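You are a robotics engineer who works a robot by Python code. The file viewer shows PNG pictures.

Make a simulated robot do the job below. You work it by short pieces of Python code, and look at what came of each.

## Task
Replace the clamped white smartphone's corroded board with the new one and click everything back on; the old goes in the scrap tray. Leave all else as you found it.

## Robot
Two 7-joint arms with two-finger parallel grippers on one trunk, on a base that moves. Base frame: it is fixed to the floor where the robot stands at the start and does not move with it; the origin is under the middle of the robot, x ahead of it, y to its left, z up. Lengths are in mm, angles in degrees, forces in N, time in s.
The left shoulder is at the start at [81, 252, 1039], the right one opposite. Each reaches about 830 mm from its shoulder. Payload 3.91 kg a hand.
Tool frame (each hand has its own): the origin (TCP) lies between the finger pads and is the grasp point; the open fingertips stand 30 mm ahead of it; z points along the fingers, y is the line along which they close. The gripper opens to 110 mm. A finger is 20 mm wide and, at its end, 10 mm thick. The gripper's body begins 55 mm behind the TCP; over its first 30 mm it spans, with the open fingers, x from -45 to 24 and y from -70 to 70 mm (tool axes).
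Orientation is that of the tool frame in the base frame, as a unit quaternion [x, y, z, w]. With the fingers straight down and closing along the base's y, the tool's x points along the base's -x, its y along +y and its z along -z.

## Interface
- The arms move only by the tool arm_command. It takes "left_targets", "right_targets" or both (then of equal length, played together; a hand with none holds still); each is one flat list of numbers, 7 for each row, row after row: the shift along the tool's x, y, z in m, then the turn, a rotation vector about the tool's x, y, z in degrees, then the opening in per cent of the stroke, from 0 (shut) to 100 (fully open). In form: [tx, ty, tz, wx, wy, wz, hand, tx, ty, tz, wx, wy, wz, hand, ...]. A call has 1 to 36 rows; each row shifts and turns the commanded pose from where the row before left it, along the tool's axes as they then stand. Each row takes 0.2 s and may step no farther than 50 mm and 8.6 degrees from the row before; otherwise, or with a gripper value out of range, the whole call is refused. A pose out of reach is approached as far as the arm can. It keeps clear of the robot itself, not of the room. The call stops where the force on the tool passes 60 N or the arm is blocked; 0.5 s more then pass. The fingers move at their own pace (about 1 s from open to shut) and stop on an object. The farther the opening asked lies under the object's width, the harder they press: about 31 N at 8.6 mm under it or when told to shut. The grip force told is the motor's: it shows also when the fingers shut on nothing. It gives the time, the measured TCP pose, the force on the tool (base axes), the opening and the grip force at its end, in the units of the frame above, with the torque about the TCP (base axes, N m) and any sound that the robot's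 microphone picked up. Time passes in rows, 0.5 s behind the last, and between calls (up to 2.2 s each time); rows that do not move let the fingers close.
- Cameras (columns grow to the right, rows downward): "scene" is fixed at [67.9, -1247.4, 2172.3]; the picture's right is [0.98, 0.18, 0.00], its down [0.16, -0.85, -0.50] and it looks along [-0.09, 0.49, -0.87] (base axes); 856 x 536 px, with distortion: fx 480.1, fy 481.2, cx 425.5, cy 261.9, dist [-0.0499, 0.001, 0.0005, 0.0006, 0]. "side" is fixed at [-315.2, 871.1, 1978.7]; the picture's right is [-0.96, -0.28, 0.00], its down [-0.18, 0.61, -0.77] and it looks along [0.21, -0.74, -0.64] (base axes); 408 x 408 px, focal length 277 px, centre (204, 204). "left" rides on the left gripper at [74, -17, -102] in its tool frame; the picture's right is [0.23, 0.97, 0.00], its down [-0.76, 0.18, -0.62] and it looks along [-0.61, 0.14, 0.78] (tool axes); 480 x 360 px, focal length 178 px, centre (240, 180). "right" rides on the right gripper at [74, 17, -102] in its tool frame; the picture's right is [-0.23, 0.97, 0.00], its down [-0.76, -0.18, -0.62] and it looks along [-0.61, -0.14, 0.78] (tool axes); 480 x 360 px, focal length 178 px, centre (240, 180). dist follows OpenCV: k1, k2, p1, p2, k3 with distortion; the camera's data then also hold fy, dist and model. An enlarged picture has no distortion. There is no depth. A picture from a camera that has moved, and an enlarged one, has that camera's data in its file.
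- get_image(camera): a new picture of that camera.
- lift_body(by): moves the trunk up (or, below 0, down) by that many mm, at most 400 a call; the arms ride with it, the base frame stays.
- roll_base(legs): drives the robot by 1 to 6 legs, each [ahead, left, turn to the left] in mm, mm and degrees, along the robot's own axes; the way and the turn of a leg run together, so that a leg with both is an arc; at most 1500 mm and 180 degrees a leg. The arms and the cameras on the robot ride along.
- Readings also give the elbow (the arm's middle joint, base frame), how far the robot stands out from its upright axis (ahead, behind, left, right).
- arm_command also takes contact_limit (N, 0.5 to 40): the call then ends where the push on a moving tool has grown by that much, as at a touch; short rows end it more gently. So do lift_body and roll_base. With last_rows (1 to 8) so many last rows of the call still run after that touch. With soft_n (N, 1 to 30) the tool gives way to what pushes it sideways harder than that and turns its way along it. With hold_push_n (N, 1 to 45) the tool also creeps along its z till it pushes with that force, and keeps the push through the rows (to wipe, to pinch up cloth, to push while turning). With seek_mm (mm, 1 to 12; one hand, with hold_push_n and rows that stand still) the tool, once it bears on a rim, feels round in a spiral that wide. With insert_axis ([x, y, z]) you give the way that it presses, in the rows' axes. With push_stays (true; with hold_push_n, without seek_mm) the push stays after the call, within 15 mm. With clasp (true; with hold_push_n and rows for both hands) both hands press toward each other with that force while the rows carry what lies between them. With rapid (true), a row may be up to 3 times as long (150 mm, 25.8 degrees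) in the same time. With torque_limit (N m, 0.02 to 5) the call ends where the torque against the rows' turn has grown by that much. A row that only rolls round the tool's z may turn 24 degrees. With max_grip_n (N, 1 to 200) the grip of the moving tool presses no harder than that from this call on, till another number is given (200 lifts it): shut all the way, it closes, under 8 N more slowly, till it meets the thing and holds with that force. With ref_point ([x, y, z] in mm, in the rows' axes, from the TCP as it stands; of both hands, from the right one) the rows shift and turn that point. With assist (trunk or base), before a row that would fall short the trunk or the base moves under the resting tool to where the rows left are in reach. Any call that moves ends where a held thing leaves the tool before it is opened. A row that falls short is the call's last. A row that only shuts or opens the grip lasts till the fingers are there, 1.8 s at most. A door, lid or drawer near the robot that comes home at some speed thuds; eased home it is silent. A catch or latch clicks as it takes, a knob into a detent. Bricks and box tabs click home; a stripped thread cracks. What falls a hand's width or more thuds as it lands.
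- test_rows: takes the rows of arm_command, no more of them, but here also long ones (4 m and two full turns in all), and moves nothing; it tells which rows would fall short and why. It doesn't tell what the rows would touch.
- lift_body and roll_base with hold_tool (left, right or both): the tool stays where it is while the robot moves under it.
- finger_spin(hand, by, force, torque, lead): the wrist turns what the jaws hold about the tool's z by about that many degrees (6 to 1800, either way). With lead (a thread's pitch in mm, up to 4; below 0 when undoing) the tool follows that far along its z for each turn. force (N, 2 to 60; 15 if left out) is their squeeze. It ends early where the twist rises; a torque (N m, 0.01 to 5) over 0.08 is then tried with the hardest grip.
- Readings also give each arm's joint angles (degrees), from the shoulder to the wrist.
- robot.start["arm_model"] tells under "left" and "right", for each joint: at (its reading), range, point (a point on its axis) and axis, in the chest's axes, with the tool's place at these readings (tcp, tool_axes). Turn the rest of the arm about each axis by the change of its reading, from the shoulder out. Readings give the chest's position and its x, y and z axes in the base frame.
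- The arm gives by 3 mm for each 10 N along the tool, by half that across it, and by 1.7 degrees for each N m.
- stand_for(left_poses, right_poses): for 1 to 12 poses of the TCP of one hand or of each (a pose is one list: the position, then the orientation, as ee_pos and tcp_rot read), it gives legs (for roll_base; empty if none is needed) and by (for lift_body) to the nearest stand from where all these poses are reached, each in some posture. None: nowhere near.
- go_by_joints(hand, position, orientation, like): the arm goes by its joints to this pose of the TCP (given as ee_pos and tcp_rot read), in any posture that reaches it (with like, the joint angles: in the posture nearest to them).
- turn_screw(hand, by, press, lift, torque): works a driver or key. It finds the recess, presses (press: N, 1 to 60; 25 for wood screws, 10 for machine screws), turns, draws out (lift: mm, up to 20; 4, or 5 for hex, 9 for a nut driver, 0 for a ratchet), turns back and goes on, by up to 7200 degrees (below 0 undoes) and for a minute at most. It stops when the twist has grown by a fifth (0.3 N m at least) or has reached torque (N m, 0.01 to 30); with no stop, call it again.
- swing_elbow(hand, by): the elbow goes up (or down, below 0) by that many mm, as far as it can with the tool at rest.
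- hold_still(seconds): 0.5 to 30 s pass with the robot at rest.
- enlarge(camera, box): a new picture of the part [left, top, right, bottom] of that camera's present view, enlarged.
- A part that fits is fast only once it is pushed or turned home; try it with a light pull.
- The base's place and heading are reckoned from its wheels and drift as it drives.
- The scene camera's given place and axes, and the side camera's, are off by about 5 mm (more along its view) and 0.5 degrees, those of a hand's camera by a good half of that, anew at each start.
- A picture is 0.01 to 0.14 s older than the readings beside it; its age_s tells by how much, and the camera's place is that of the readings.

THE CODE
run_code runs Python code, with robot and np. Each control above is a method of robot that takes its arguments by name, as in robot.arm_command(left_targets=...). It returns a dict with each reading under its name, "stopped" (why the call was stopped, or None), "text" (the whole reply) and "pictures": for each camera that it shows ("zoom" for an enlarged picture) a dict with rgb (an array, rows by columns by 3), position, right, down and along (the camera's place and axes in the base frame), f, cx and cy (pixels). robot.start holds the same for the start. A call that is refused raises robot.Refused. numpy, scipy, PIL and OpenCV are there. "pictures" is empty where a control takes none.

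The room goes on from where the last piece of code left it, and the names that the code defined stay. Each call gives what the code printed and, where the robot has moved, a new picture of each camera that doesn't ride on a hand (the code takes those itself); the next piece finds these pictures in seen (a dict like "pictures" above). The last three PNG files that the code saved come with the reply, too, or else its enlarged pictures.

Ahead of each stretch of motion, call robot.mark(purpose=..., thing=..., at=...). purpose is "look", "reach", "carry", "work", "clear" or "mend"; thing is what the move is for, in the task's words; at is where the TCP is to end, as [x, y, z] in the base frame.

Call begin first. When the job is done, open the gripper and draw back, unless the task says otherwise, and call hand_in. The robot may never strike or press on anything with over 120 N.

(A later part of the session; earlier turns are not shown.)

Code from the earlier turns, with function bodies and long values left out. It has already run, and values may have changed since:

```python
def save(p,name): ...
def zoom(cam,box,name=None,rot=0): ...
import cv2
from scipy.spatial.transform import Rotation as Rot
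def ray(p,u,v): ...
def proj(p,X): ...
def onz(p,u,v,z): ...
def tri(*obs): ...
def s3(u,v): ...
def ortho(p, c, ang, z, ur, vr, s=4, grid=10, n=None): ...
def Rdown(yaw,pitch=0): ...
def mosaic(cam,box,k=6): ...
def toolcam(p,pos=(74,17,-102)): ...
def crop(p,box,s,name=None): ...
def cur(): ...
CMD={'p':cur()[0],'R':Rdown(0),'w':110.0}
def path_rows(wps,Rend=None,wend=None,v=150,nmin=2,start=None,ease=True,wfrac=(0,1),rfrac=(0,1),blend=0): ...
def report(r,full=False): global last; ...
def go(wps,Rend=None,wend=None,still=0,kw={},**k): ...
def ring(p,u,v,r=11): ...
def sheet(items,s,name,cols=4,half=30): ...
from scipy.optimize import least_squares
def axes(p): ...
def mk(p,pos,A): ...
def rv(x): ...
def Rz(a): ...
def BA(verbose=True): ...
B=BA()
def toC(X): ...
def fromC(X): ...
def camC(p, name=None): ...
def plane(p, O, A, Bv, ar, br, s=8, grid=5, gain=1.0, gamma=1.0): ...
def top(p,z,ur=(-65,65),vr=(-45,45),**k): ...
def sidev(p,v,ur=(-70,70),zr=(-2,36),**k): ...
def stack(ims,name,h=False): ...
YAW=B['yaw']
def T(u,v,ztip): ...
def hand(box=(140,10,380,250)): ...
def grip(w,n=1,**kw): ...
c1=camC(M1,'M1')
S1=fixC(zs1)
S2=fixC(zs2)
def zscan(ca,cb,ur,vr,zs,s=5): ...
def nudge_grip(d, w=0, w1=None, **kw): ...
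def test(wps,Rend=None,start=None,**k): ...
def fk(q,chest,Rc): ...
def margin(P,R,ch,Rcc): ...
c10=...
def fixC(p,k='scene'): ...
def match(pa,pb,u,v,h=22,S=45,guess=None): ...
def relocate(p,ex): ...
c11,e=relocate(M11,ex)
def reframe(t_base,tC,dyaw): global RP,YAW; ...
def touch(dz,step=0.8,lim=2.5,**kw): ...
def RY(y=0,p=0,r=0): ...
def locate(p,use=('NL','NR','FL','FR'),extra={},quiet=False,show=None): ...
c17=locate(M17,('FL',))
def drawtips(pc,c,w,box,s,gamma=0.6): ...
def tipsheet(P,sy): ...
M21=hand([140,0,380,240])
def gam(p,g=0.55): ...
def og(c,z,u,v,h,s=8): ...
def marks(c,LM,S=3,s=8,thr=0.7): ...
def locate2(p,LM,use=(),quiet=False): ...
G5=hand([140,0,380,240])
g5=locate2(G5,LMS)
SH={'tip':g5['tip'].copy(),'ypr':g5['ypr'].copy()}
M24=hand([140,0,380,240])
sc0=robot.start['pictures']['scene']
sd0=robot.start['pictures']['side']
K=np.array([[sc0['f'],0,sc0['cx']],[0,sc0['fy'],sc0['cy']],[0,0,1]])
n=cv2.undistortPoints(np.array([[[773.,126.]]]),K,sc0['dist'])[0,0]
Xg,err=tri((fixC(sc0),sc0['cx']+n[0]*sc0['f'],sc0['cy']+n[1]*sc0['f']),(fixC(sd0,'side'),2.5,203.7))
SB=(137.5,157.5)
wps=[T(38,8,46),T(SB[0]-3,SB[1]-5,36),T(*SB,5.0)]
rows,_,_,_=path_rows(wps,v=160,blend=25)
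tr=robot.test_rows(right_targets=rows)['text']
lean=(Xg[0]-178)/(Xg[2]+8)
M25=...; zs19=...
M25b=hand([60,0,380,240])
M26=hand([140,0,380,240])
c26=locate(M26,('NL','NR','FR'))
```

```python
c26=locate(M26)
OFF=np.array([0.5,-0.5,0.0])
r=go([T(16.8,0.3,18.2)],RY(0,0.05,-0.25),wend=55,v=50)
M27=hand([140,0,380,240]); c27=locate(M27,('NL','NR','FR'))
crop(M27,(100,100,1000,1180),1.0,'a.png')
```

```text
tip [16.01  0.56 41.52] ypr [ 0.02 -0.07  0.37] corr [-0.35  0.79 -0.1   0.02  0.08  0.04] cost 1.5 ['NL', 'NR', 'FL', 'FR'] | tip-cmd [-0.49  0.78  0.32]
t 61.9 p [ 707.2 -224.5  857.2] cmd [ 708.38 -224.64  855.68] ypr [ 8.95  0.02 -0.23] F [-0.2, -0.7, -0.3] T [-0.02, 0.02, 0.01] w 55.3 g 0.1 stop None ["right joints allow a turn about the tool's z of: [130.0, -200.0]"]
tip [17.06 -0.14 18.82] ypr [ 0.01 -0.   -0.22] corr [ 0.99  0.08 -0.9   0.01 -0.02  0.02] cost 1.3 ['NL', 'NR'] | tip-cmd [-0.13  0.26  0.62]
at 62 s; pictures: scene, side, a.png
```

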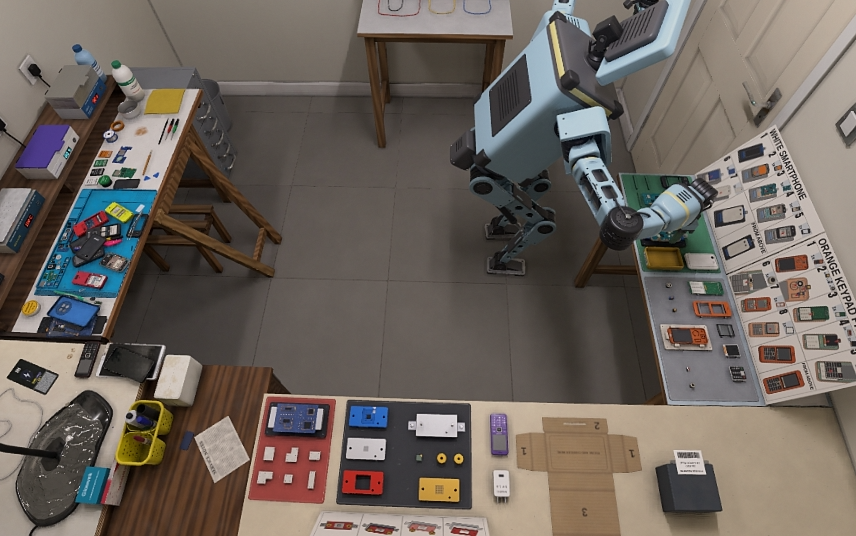

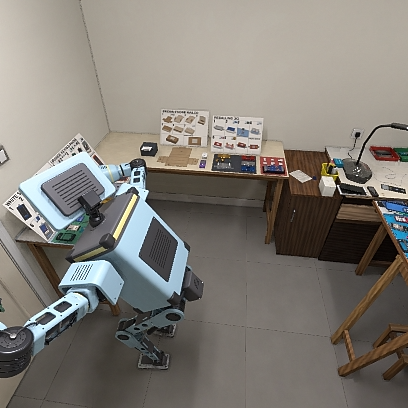

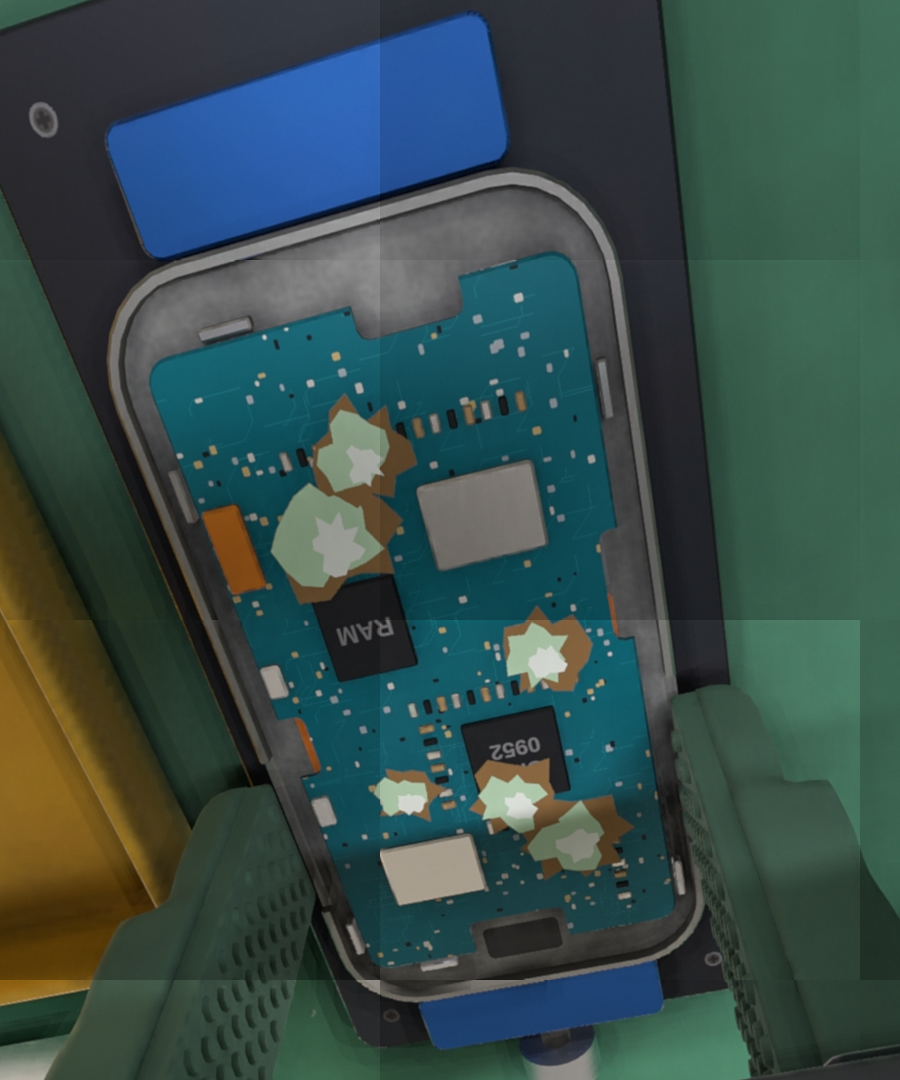

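```python
nudge_grip([-0.2,0.3,-2.0],0)
G6=hand([140,0,380,240]); g6=locate(G6)
crop(G6,(100,100,1000,1180),0.9,'a.png')
```

```text
t 63.0 p [ 708.3 -224.   854. ] cmd [ 708.14 -224.37  853.68] ypr [ 8.95  0.02 -0.23] F [0.5, -0.9, 2.0] T [-0.01, 0.04, -0.05] w 48.0 g 31.4 stop None ["right joints allow a turn about the tool's z of: [130.0, -200.0]", 'heard: pop']
tip [16.42  1.08 13.7 ] ypr [ 1.04  0.3  -0.35] corr [-0.79  0.78 -2.82 -0.16  0.26  1.05] cost 93.4 ['NR', 'FL'] | tip-cmd [-0.57  1.18 -2.5 ]
at 63 s; pictures: scene, side, a.png
```

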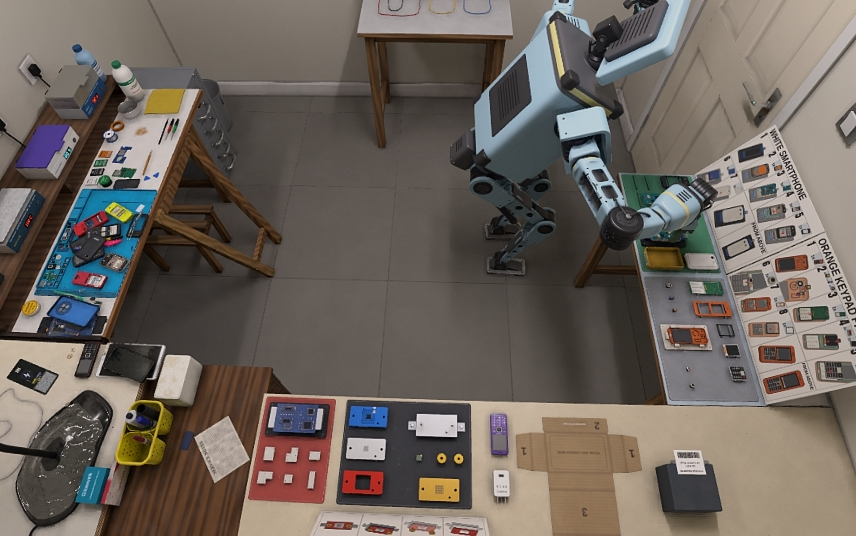

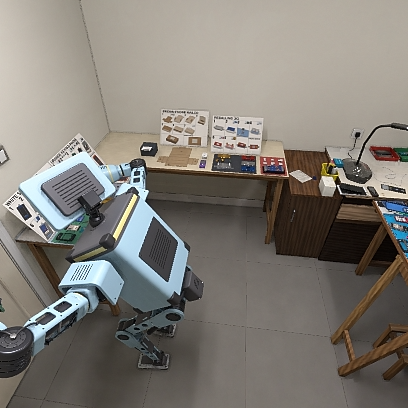

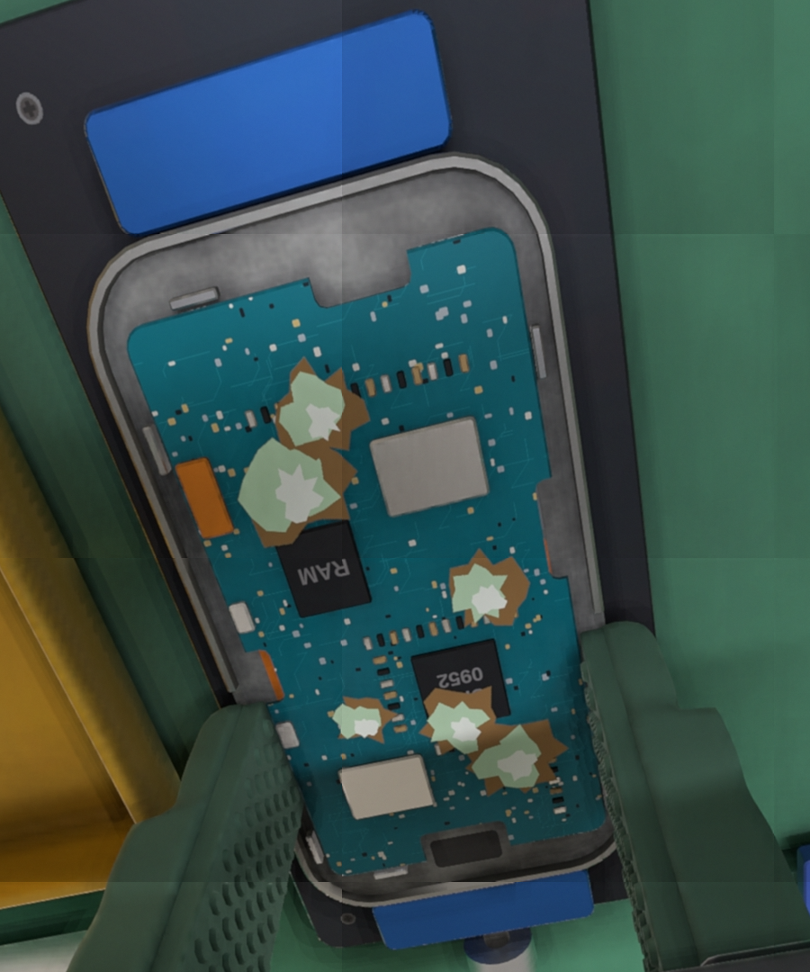

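```python
S19=fixC(zs19); zz=np.arange(10,20,0.05)
print('board z',[zscan(c26,S19,ur,vr,zz,s=8) for ur,vr in (((-43,-34),(12,23)),((-12,0),(-20,-15)),((34,42),(8,22)),((-12,-2),(-2,6)))])
print('ram',zscan(c26,S19,(-13,-6),(-14,-5),zz,s=8),'ear',zscan(c26,S19,(39.5,47.5),(-6.5,7),zz,s=8),'clip near',zscan(c26,S19,(-47,-44.2),(-18,-10),zz,s=10))
LMP={'clipN':(c26,-45,-14,16.6,3.2),'jawR':(c26,-66,-18.5,15.0,3),'jawL':(c26,-66,19.5,15.0,3),'rimNL':(c26,-47.5,25.5,16.6,3.5),'rimNR':(c26,-47.5,-25.5,16.6,3.5),'jawFR':(c26,60,-19,15.2,3),'jawFL':(c26,60,19,15.2,3)}
c=locate2(M27,LMP,('NR',)); g6=locate2(G6,LMP,('NR','FR'))
robot.mark(purpose='work',thing='corroded board: lift out',at=(CMD['p']+[0,0,13]).tolist())
r=go([CMD['p']+[0,0,13]],v=18,kw={'contact_limit':22})
M28=hand([140,0,380,240]); c28=locate(M28,('NL','NR'))
crop(M28,(100,100,1000,1180),1.0,'a.png')
stack([top(c26,8,(-95,55),(-145,-40),s=5),top(S19,8,(-95,55),(-145,-40),s=5)],'b.png',h=True)
```

```text
board z [(16.9, 0.96), (16.9, 0.98), (17.25, 0.85), (16.95, 0.98)]
ram (17.9, 0.97) ear (15.25, 0.96) clip near (17.1, 0.62)
tip [17.04 -0.06 19.66] ypr [ 0.06 -0.38 -0.22] corr [ 0.76  0.13 -0.06  0.07 -0.39  0.07] cost 34.3 ['clipN', 'jawR', 'jawL', 'rimNL', 'rimNR', 'jawFR'] | tip-cmd [0.05 0.05 3.46]
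tip [17.12  0.58 18.65] ypr [-0.07 -0.45 -0.07] corr [-0.38  0.19  2.13  0.23 -0.43 -0.06] cost 51.7 ['clipN', 'jawR', 'jawL', 'rimNL', 'rimNR', 'jawFL', 'NR'] | tip-cmd [0.13 0.69 2.45]
t 64.4 p [ 707.3 -223.3  867.4] cmd [ 708.14 -224.37  866.68] ypr [ 8.95  0.02 -0.23] F [-0.7, -0.7, -0.4] T [-0.01, 0.02, 0.03] w 48.0 g 31.1 stop None ["right joints allow a turn about the tool's z of: [130.0, -200.0]"]
tip [16.88  0.67 29.29] ypr [ 0.03  0.   -0.23] corr [ 0.58 -0.35 -0.63  0.   -0.01  0.05] cost 0.8 ['NL', 'NR'] | tip-cmd [-0.11  0.77  0.09]
at 64 s; pictures: scene, side, a.png, b.png
```

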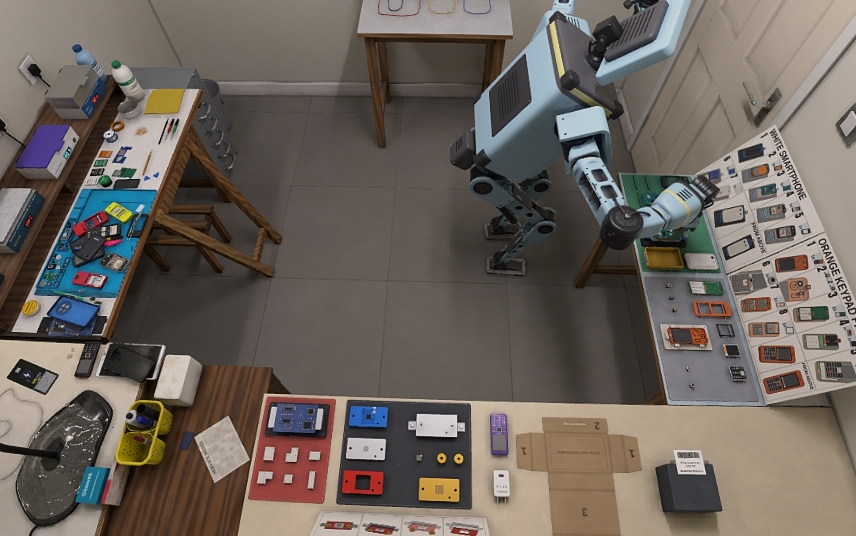

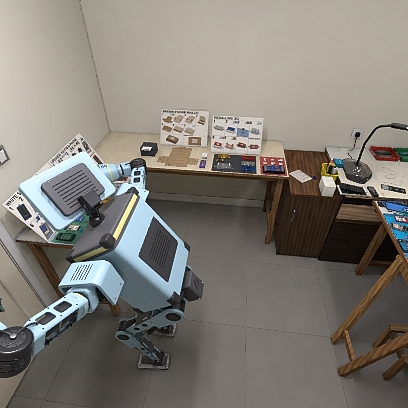

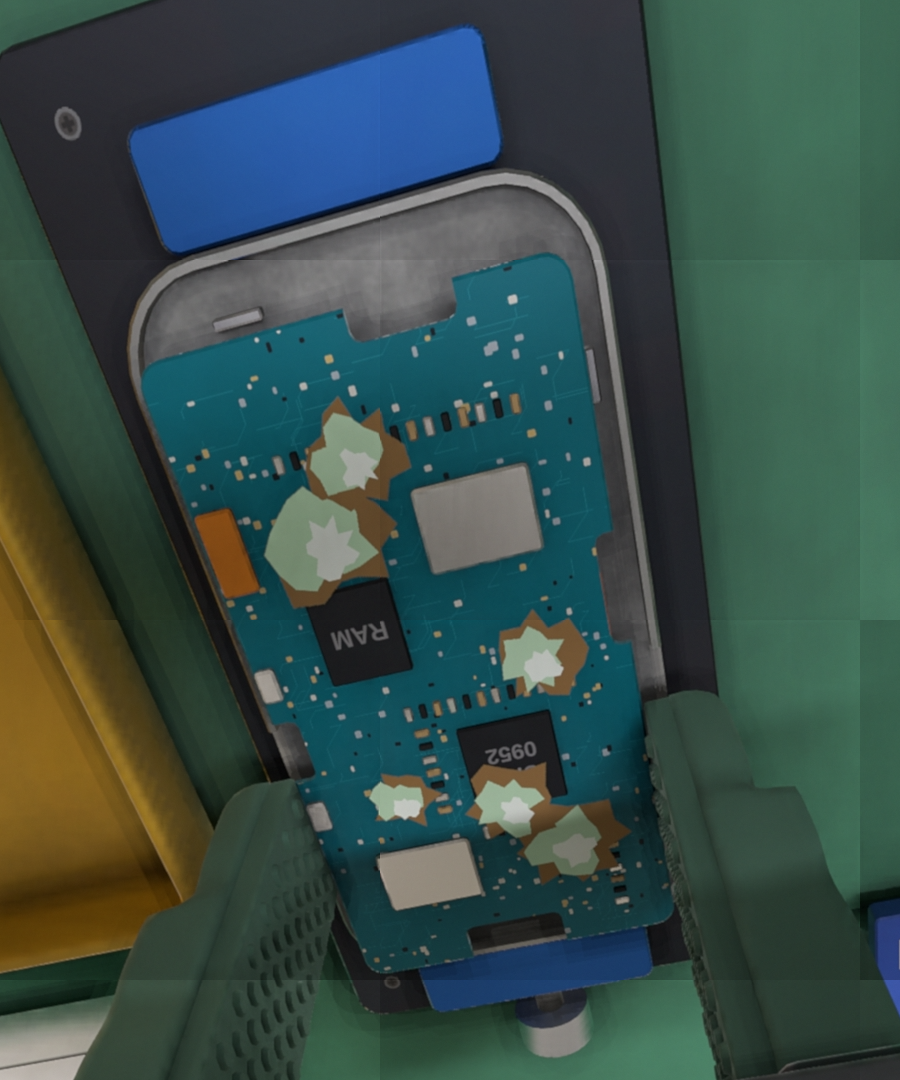

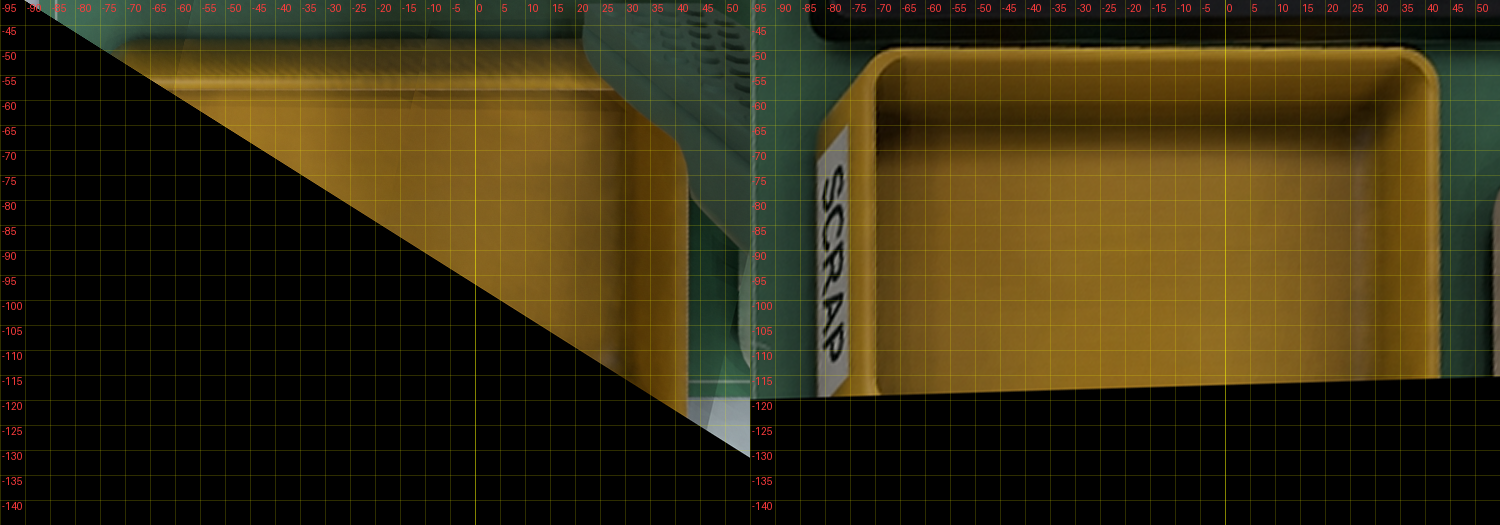

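```python
stack([top(c1,14,(-90,50),(-140,-40),s=5),top(S1,14,(-90,50),(-140,-40),s=5)],'a.png',h=True)
stack([top(c1,-5.5,(-90,50),(-140,-40),s=5),top(S1,-5.5,(-90,50),(-140,-40),s=5)],'b.png',h=True)
ct=mk(M21,B['hp'],B['hR'])
plane(ct,(10,0,0),(0,1,0),(0,0,-1),(-25,25),(-35,15),s=16,gamma=0.7).save('c.png')
```

```text
at 64 s; pictures: a.png, b.png, c.png
```

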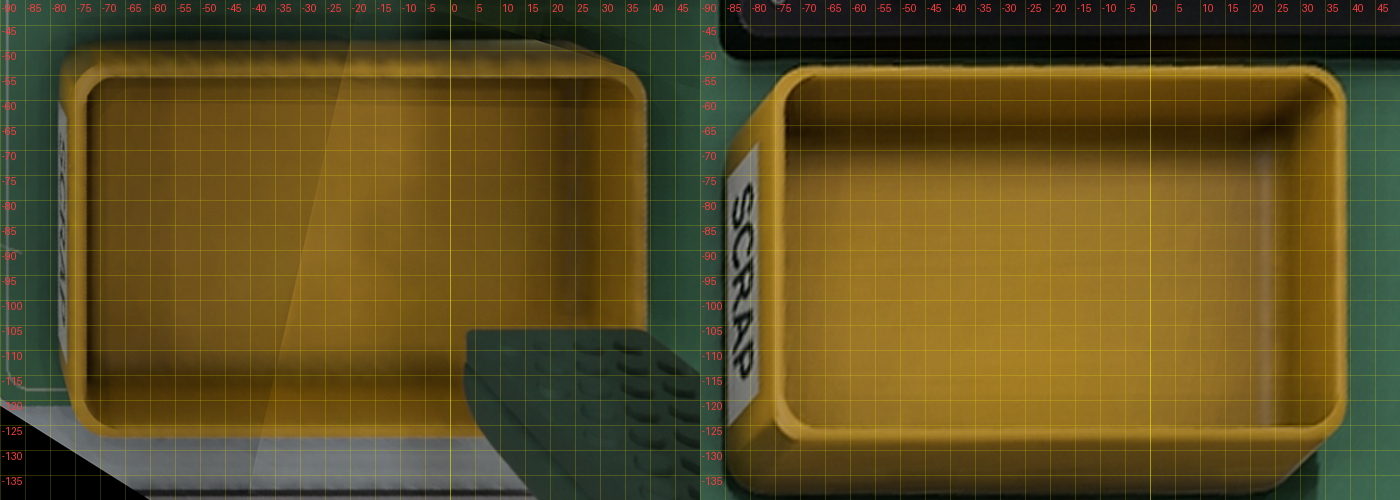

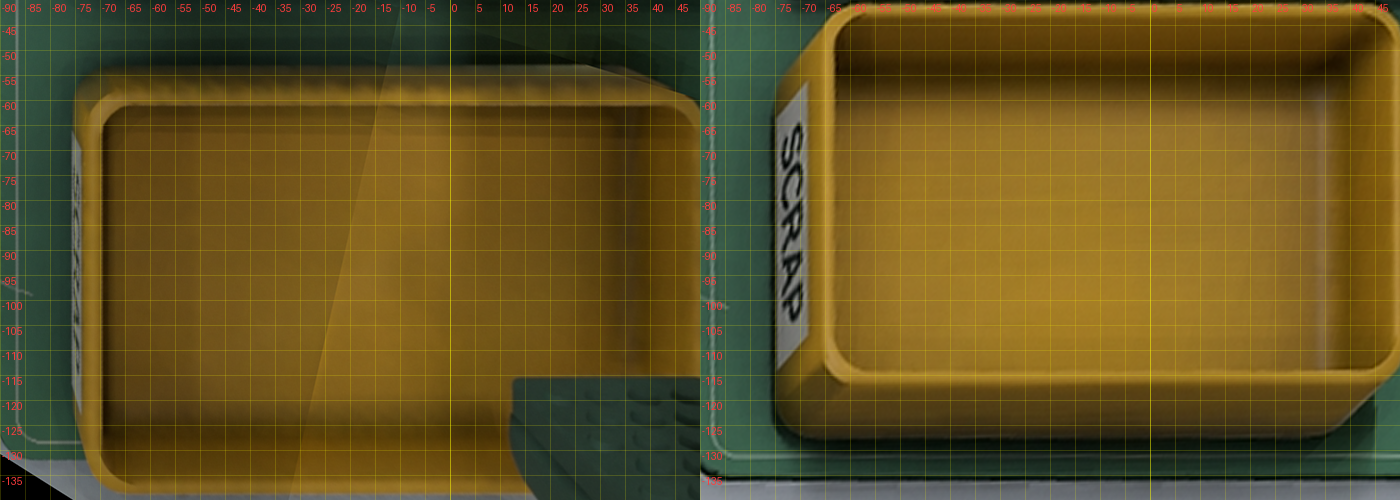

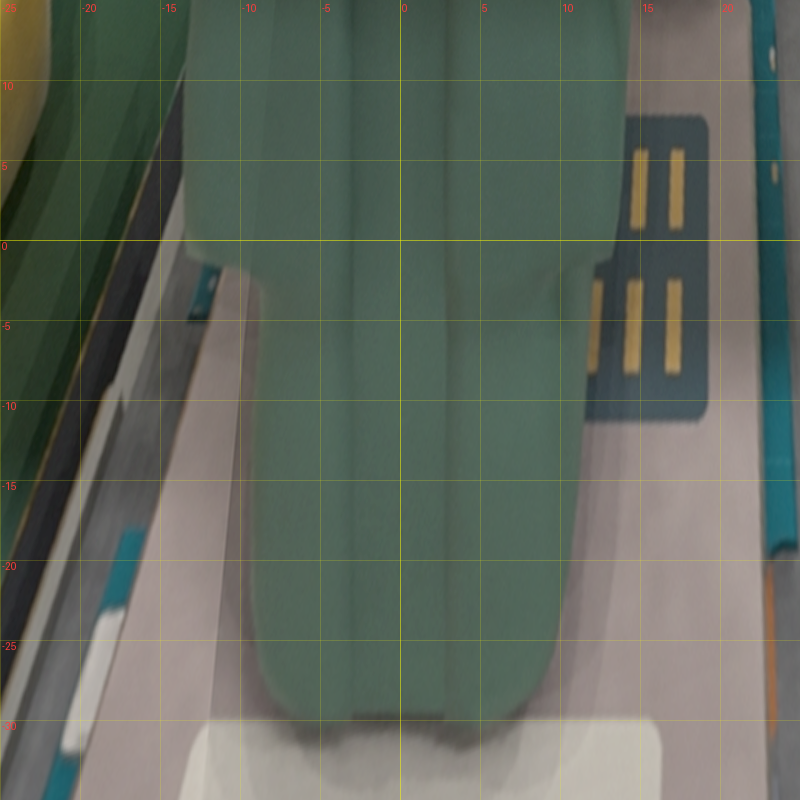

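```python
ST=(-1.3,-89.7)
robot.mark(purpose='carry',thing='corroded board to the scrap tray',at=T(*ST,17.6).tolist())
r=go([T(16,-4,36),T(ST[0],ST[1]+2,33),T(*ST,17.8)],v=120,blend=15)
M29=hand([140,0,380,240]); c29=camC(M29); print(c29['tC']-[0,0,30])
top(c29,15.5,(-90,50),(-140,-40),s=7).save('a.png')
```

```text
t 66.3 p [ 703.9 -315.6  856.2] cmd [ 704.52 -316.36  855.28] ypr [ 8.95  0.02 -0.23] F [-0.6, -1.0, -0.5] T [0.04, 0.02, 0.04] w 48.0 g 30.6 stop None ["right joints allow a turn about the tool's z of: [150.0, -190.0]"]
[ -1.38 -89.42  18.72]
at 66 s; pictures: scene, side, a.png
```

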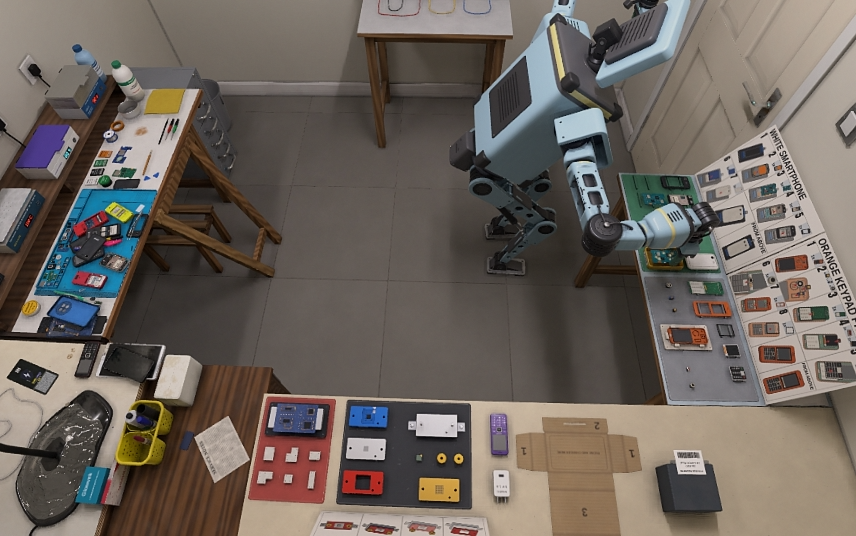

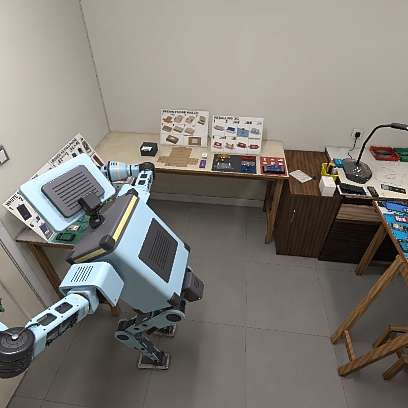

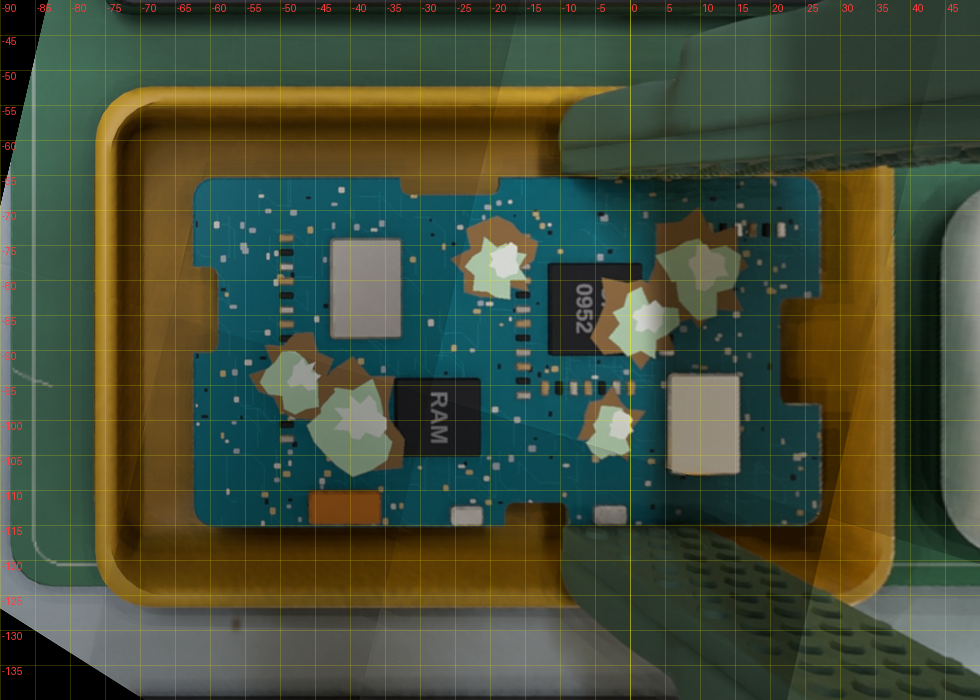

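```python
robot.mark(purpose='clear',thing='corroded board',at=CMD['p'].tolist())
grip(58)
M30=hand([140,0,380,240]); c30=camC(M30)
top(c30,-3,(-90,50),(-140,-40),s=6).save('a.png')
# part poses: X_C = R @ X_part + t, X_part = place when assembled
def incam(c,R,t): return mk(c,R.T@(c['position']-t),R.T@axes(c))
ZB=16.9
LMB={'b%d'%i:(c26,u,v,ZB,3.2) for i,(u,v) in enumerate([(-38,17),(-32,20.5),(-38.5,-7),(-35,-20),(-13,-20),(-4,-16),(-9,2),(-11,14),(3,21),(13,20),(8,-18),(20,-19.5),(38.5,-16),(38,-20.5),(36.5,10),(38,17),(27,1),(-24,20),(2,-12)])}
def partpose(cams,LM,x0,prior=None,S0=3,quiet=False):
    x=np.array(x0,float); piv=np.array([0,0,ZB])
    def Rt(x):
        R=Rot.from_euler('ZYX',x[3:],degrees=True).as_matrix(); return R,piv+x[:3]-R@piv
    for it in range(3):
        R,t=Rt(x); obs=[(c,marks(incam(c,R,t),LM,S=S0 if it==0 else 1,thr=0.6)) for c in cams]
        def res(x):
            R,t=Rt(x); o=[(proj(c,R@X+t)-uv)/sd for c,m in obs for X,uv,sd in m.values()]
            if prior is not None: o.append((x-prior[0])/prior[1])
            return np.concatenate(o)
        s=least_squares(res,x,loss='soft_l1'); x=s.x
    sd=np.sqrt(np.diag(np.linalg.inv(s.jac.T@s.jac)))
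    if not quiet: print('shift',x[:3],'ypr',x[3:],'sd',sd,'n',[len(m) for c,m in obs],'cost %.1f'%(2*s.cost))
    return x,*Rt(x)
x0=[6.8,160.3,-18.5,4.5,7.5,0]
for cams in ([c10],[c11],[c1],[c10,c1,S2,c17]):
    xN,RN,tN=partpose(cams,LMB,x0)
top(incam(c11,RN,tN),ZB,s=10,ur=(-60,60),vr=(-40,40),gamma=0.7).save('b.png')
top(incam(S2,RN,tN),ZB,s=10,ur=(-60,60),vr=(-40,40),gamma=0.7).save('c.png')
for P in [(-44,24.5),(-44,-24.5),(44,24.5),(44,-24.5),(18,24.5),(18,-24.5),(-9,0)]: print(P,RN@[*P,ZB]+tN)
```

```text
t 66.8 p [ 703.6 -315.5  856.2] cmd [ 704.52 -316.36  855.28] ypr [ 8.95  0.02 -0.23] F [-0.6, 0.8, -0.9] T [-0.02, -0.01, -0.01] w 58.1 g 0.0 stop None ["right joints allow a turn about the tool's z of: [150.0, -190.0]"]
shift [  6.72 159.62 -17.42] ypr [5.73 7.68 0.83] sd [0.02 0.03 0.16 0.05 0.22 0.36] n [14] cost 0.2
shift [  6.71 159.67 -17.47] ypr [5.74 7.57 0.81] sd [0.02 0.04 0.16 0.05 0.25 0.36] n [14] cost 2.8
shift [  6.81 159.53 -18.22] ypr [5.71 7.66 0.57] sd [0.17 0.21 0.38 0.08 0.16 0.2 ] n [18] cost 1.1
shift [  6.74 159.57 -17.9 ] ypr [5.81 7.24 0.72] sd [0.02 0.03 0.07 0.05 0.12 0.2 ] n [14, 18, 17, 6] cost 183.9
(-44, 24.5) [-39.13 179.53   4.85]
(-44, -24.5) [-34.24 130.78   4.24]
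(44, 24.5) [ 47.72 188.37  -6.24]
(44, -24.5) [ 52.6  139.62  -6.85]
(18, 24.5) [ 22.06 185.76  -2.96]
(18, -24.5) [ 26.94 137.01  -3.57]
(-9, 0) [ -2.15 158.67   0.14]
at 67 s; pictures: scene, side, a.png, b.png, c.png
```

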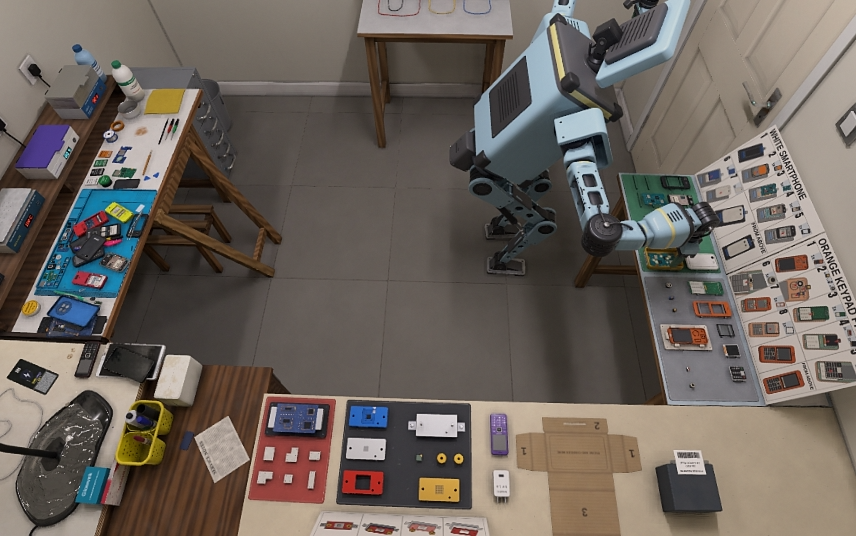

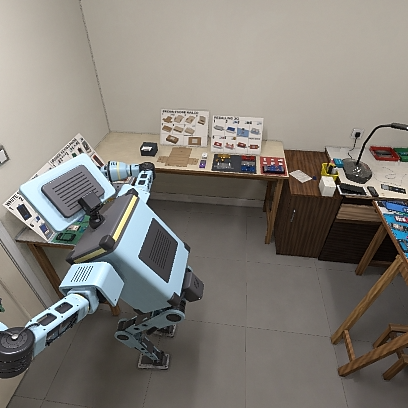

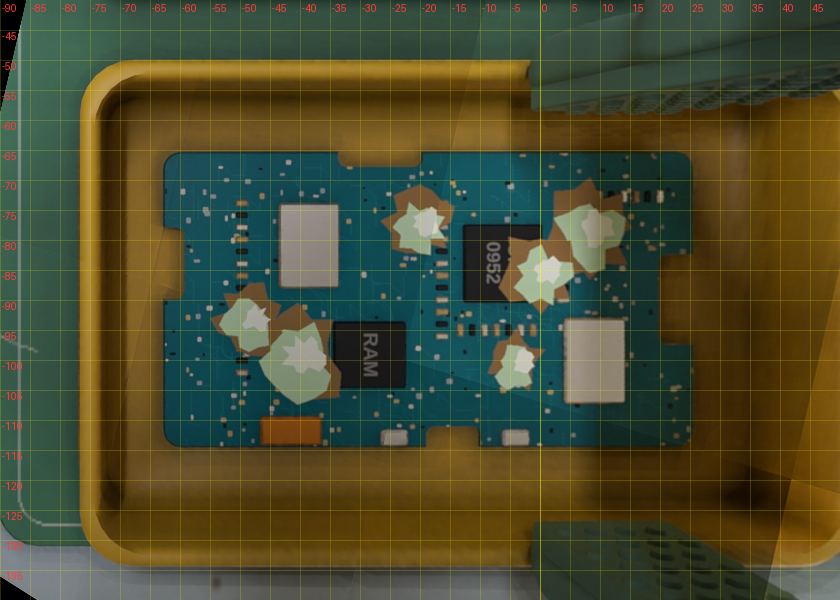

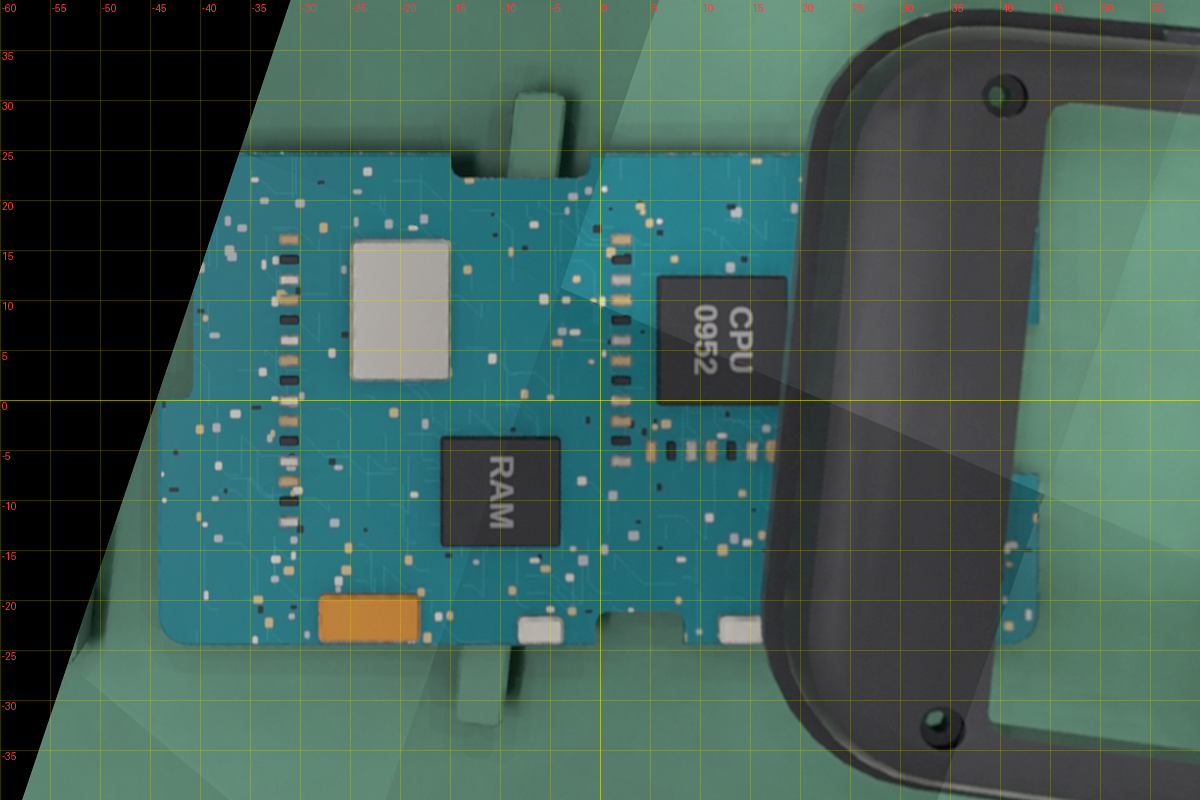

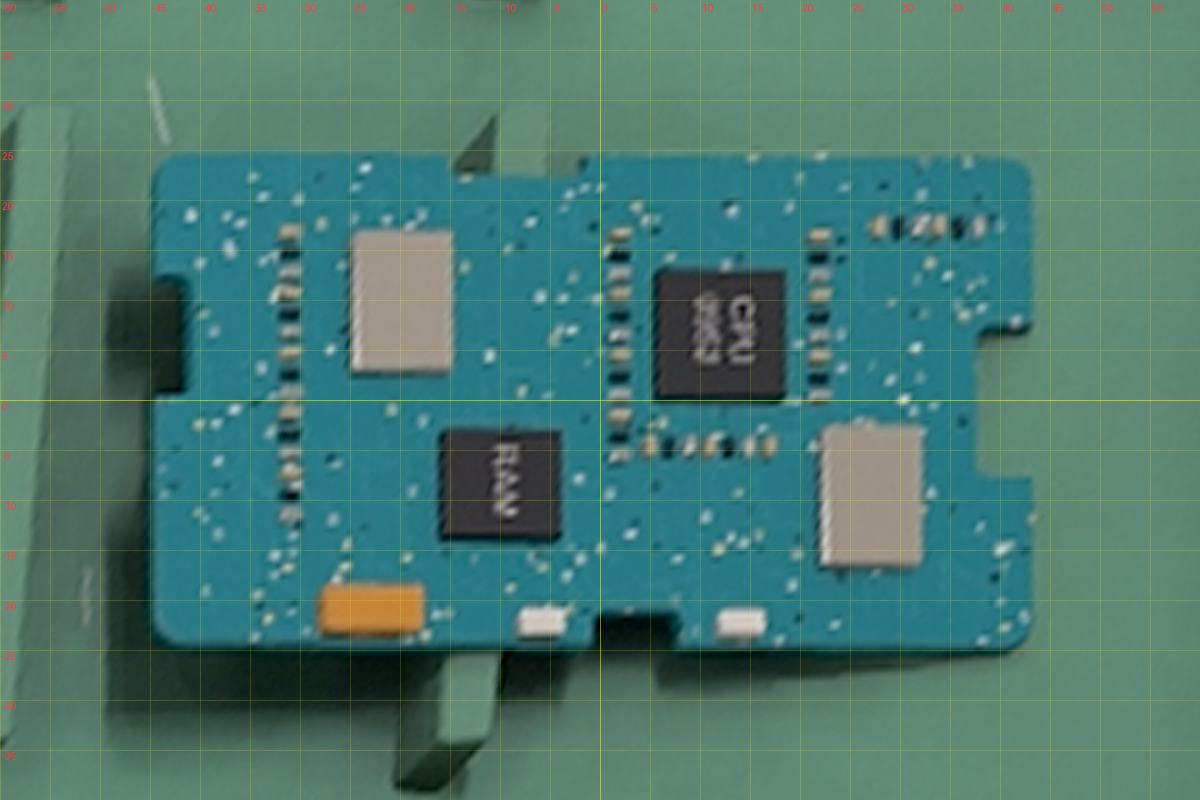

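```python
def poseC(R,t,tipP,dyaw=0):
    # hand square to a part with pose (R,t); tipP in the part's frame
    Rh=Rot.from_matrix(Rz(YAW)@R)*Rdown(dyaw)
    return fromC(R@(np.array(tipP,float)+[0,0,30])+t)+OFF,Rh
RN=Rot.from_euler('ZYX',[5.75,7.5,0.75],degrees=True).as_matrix(); tN=np.array([6.72,159.6,ZB-17.7])-RN@[0,0,ZB]
OFF=np.array([0.3,-0.5,-0.3])
pH,RH=poseC(RN,tN,(16.8,0.3,36))
wps=[T(0,-85,48),T(26,150,44),pH]
rows,_,_,_=path_rows(wps,RH,v=180,blend=25); tr=robot.test_rows(right_targets=rows)['text']; print(tr)
robot.mark(purpose='reach',thing='new board',at=poseC(RN,tN,(16.8,0.3,18))[0].tolist())
if tr.startswith('every'):
    r=go(wps,RH,wend=57,v=180,blend=25,rfrac=(0.15,0.95))
    M31=hand([140,0,380,240]); c31=camC(M31)
    x31,R31,t31=partpose([c31],LMB,xN)
    def inhand(c,R,t):
        tip=R.T@(c['tC']+c['RC']@[0,0,30]-t); e=Rot.from_matrix(R.T@c['RC']@Rdown(0).as_matrix().T).as_euler('ZYX',degrees=True)
        print('tip in part frame',tip,'hand ypr in part frame',e); return tip,e
    inhand(c31,R31,t31)
    crop(M31,(0,0,1200,1280),0.9,'a.png')
```

```text
every row is in reach
t 69.7 p [695.9 -62.  853.6] cmd [695.8  -63.33 852.87] ypr [14.43  7.55  0.61] F [0.8, 0.2, 0.3] T [-0.02, -0.01, 0.0] w 58.1 g 0.0 stop None ["right joints allow a turn about the tool's z of: [120.0, -220.0]"]
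shift [  6.75 158.81 -17.68] ypr [5.59 7.54 0.66] sd [0.03 0.02 0.15 0.04 0.17 0.22] n [19] cost 0.3
tip in part frame [17.34  1.77 36.49] hand ypr in part frame [-0.11  0.01 -0.03]
at 70 s; pictures: scene, side, a.png
```

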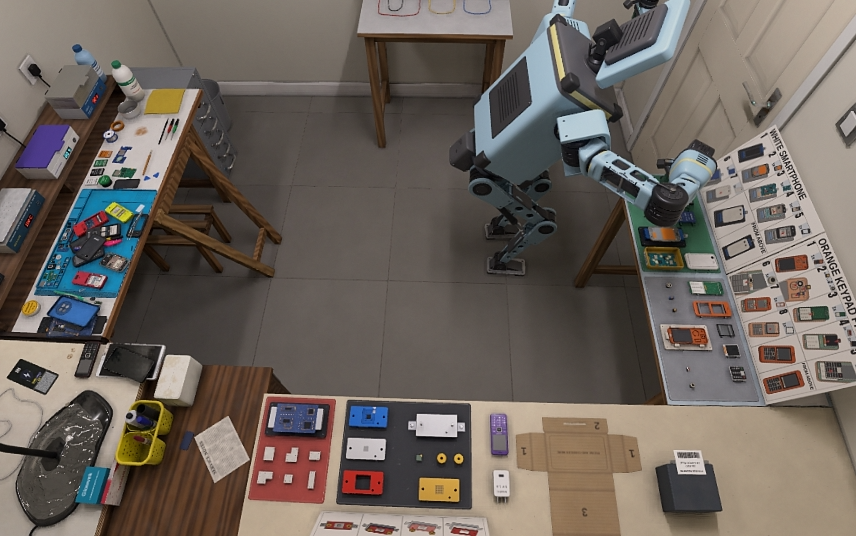

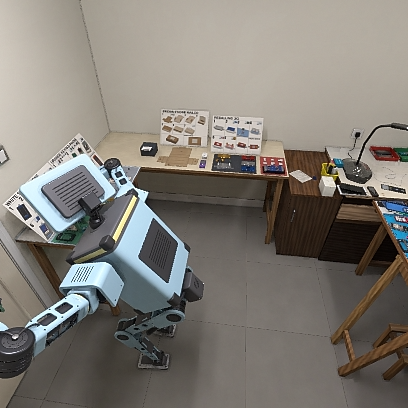

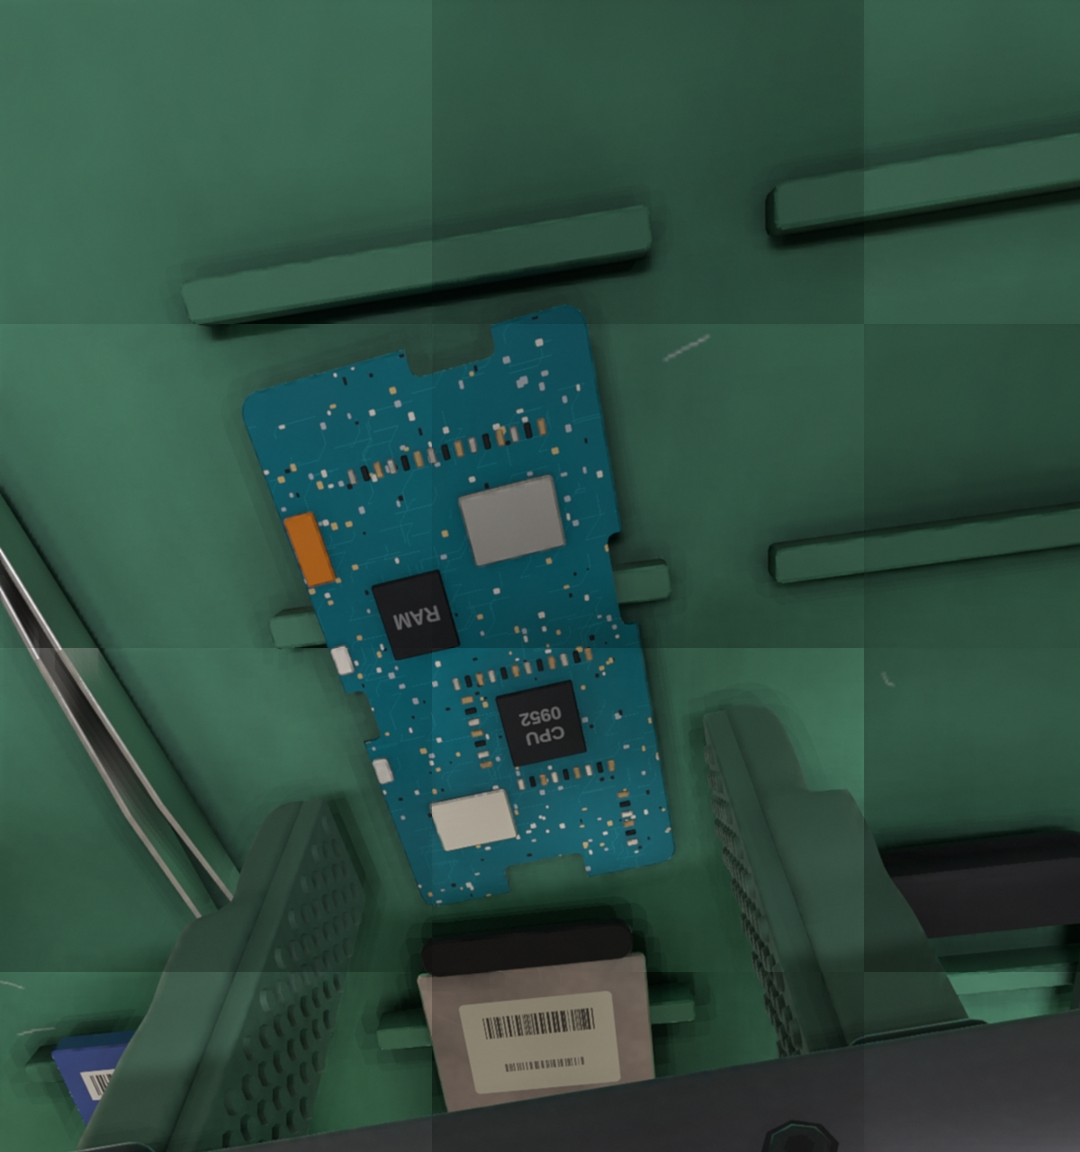

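```python
d=Rz(YAW)@R31@np.array([-0.5,-1.2,-18.3])
r=go([CMD['p']+d],wend=55,v=50)
M32=hand([140,0,380,240]); c32=camC(M32)
x32,R32,t32=partpose([c32],LMB,x31); inhand(c32,R32,t32)
crop(M32,(0,0,1200,1280),0.8,'a.png')
c=camC(M28); xo,Ro,to=partpose([c],LMB,[0,0,12,0,0,0]); inhand(c,Ro,to)
```

```text
t 70.6 p [693.6 -64.  834.1] cmd [693.24 -65.02 834.78] ypr [14.59  7.82  1.23] F [-0.1, -0.2, -0.4] T [-0.04, 0.03, 0.03] w 55.0 g 0.1 stop None ["right joints allow a turn about the tool's z of: [120.0, -220.0]"]
shift [  6.81 158.68 -18.35] ypr [5.61 7.75 0.78] sd [0.03 0.02 0.12 0.04 0.14 0.19] n [19] cost 0.8
tip in part frame [16.92  0.64 17.53] hand ypr in part frame [0.01 0.07 0.45]
shift [-0.78  0.77 12.37] ypr [ 0.13  0.   -0.07] sd [0.04 0.02 0.11 0.04 0.13 0.18] n [19] cost 1.1
tip in part frame [17.13  0.29 17.55] hand ypr in part frame [-0.14  0.02 -0.16]
at 71 s; pictures: scene, side, a.png
```

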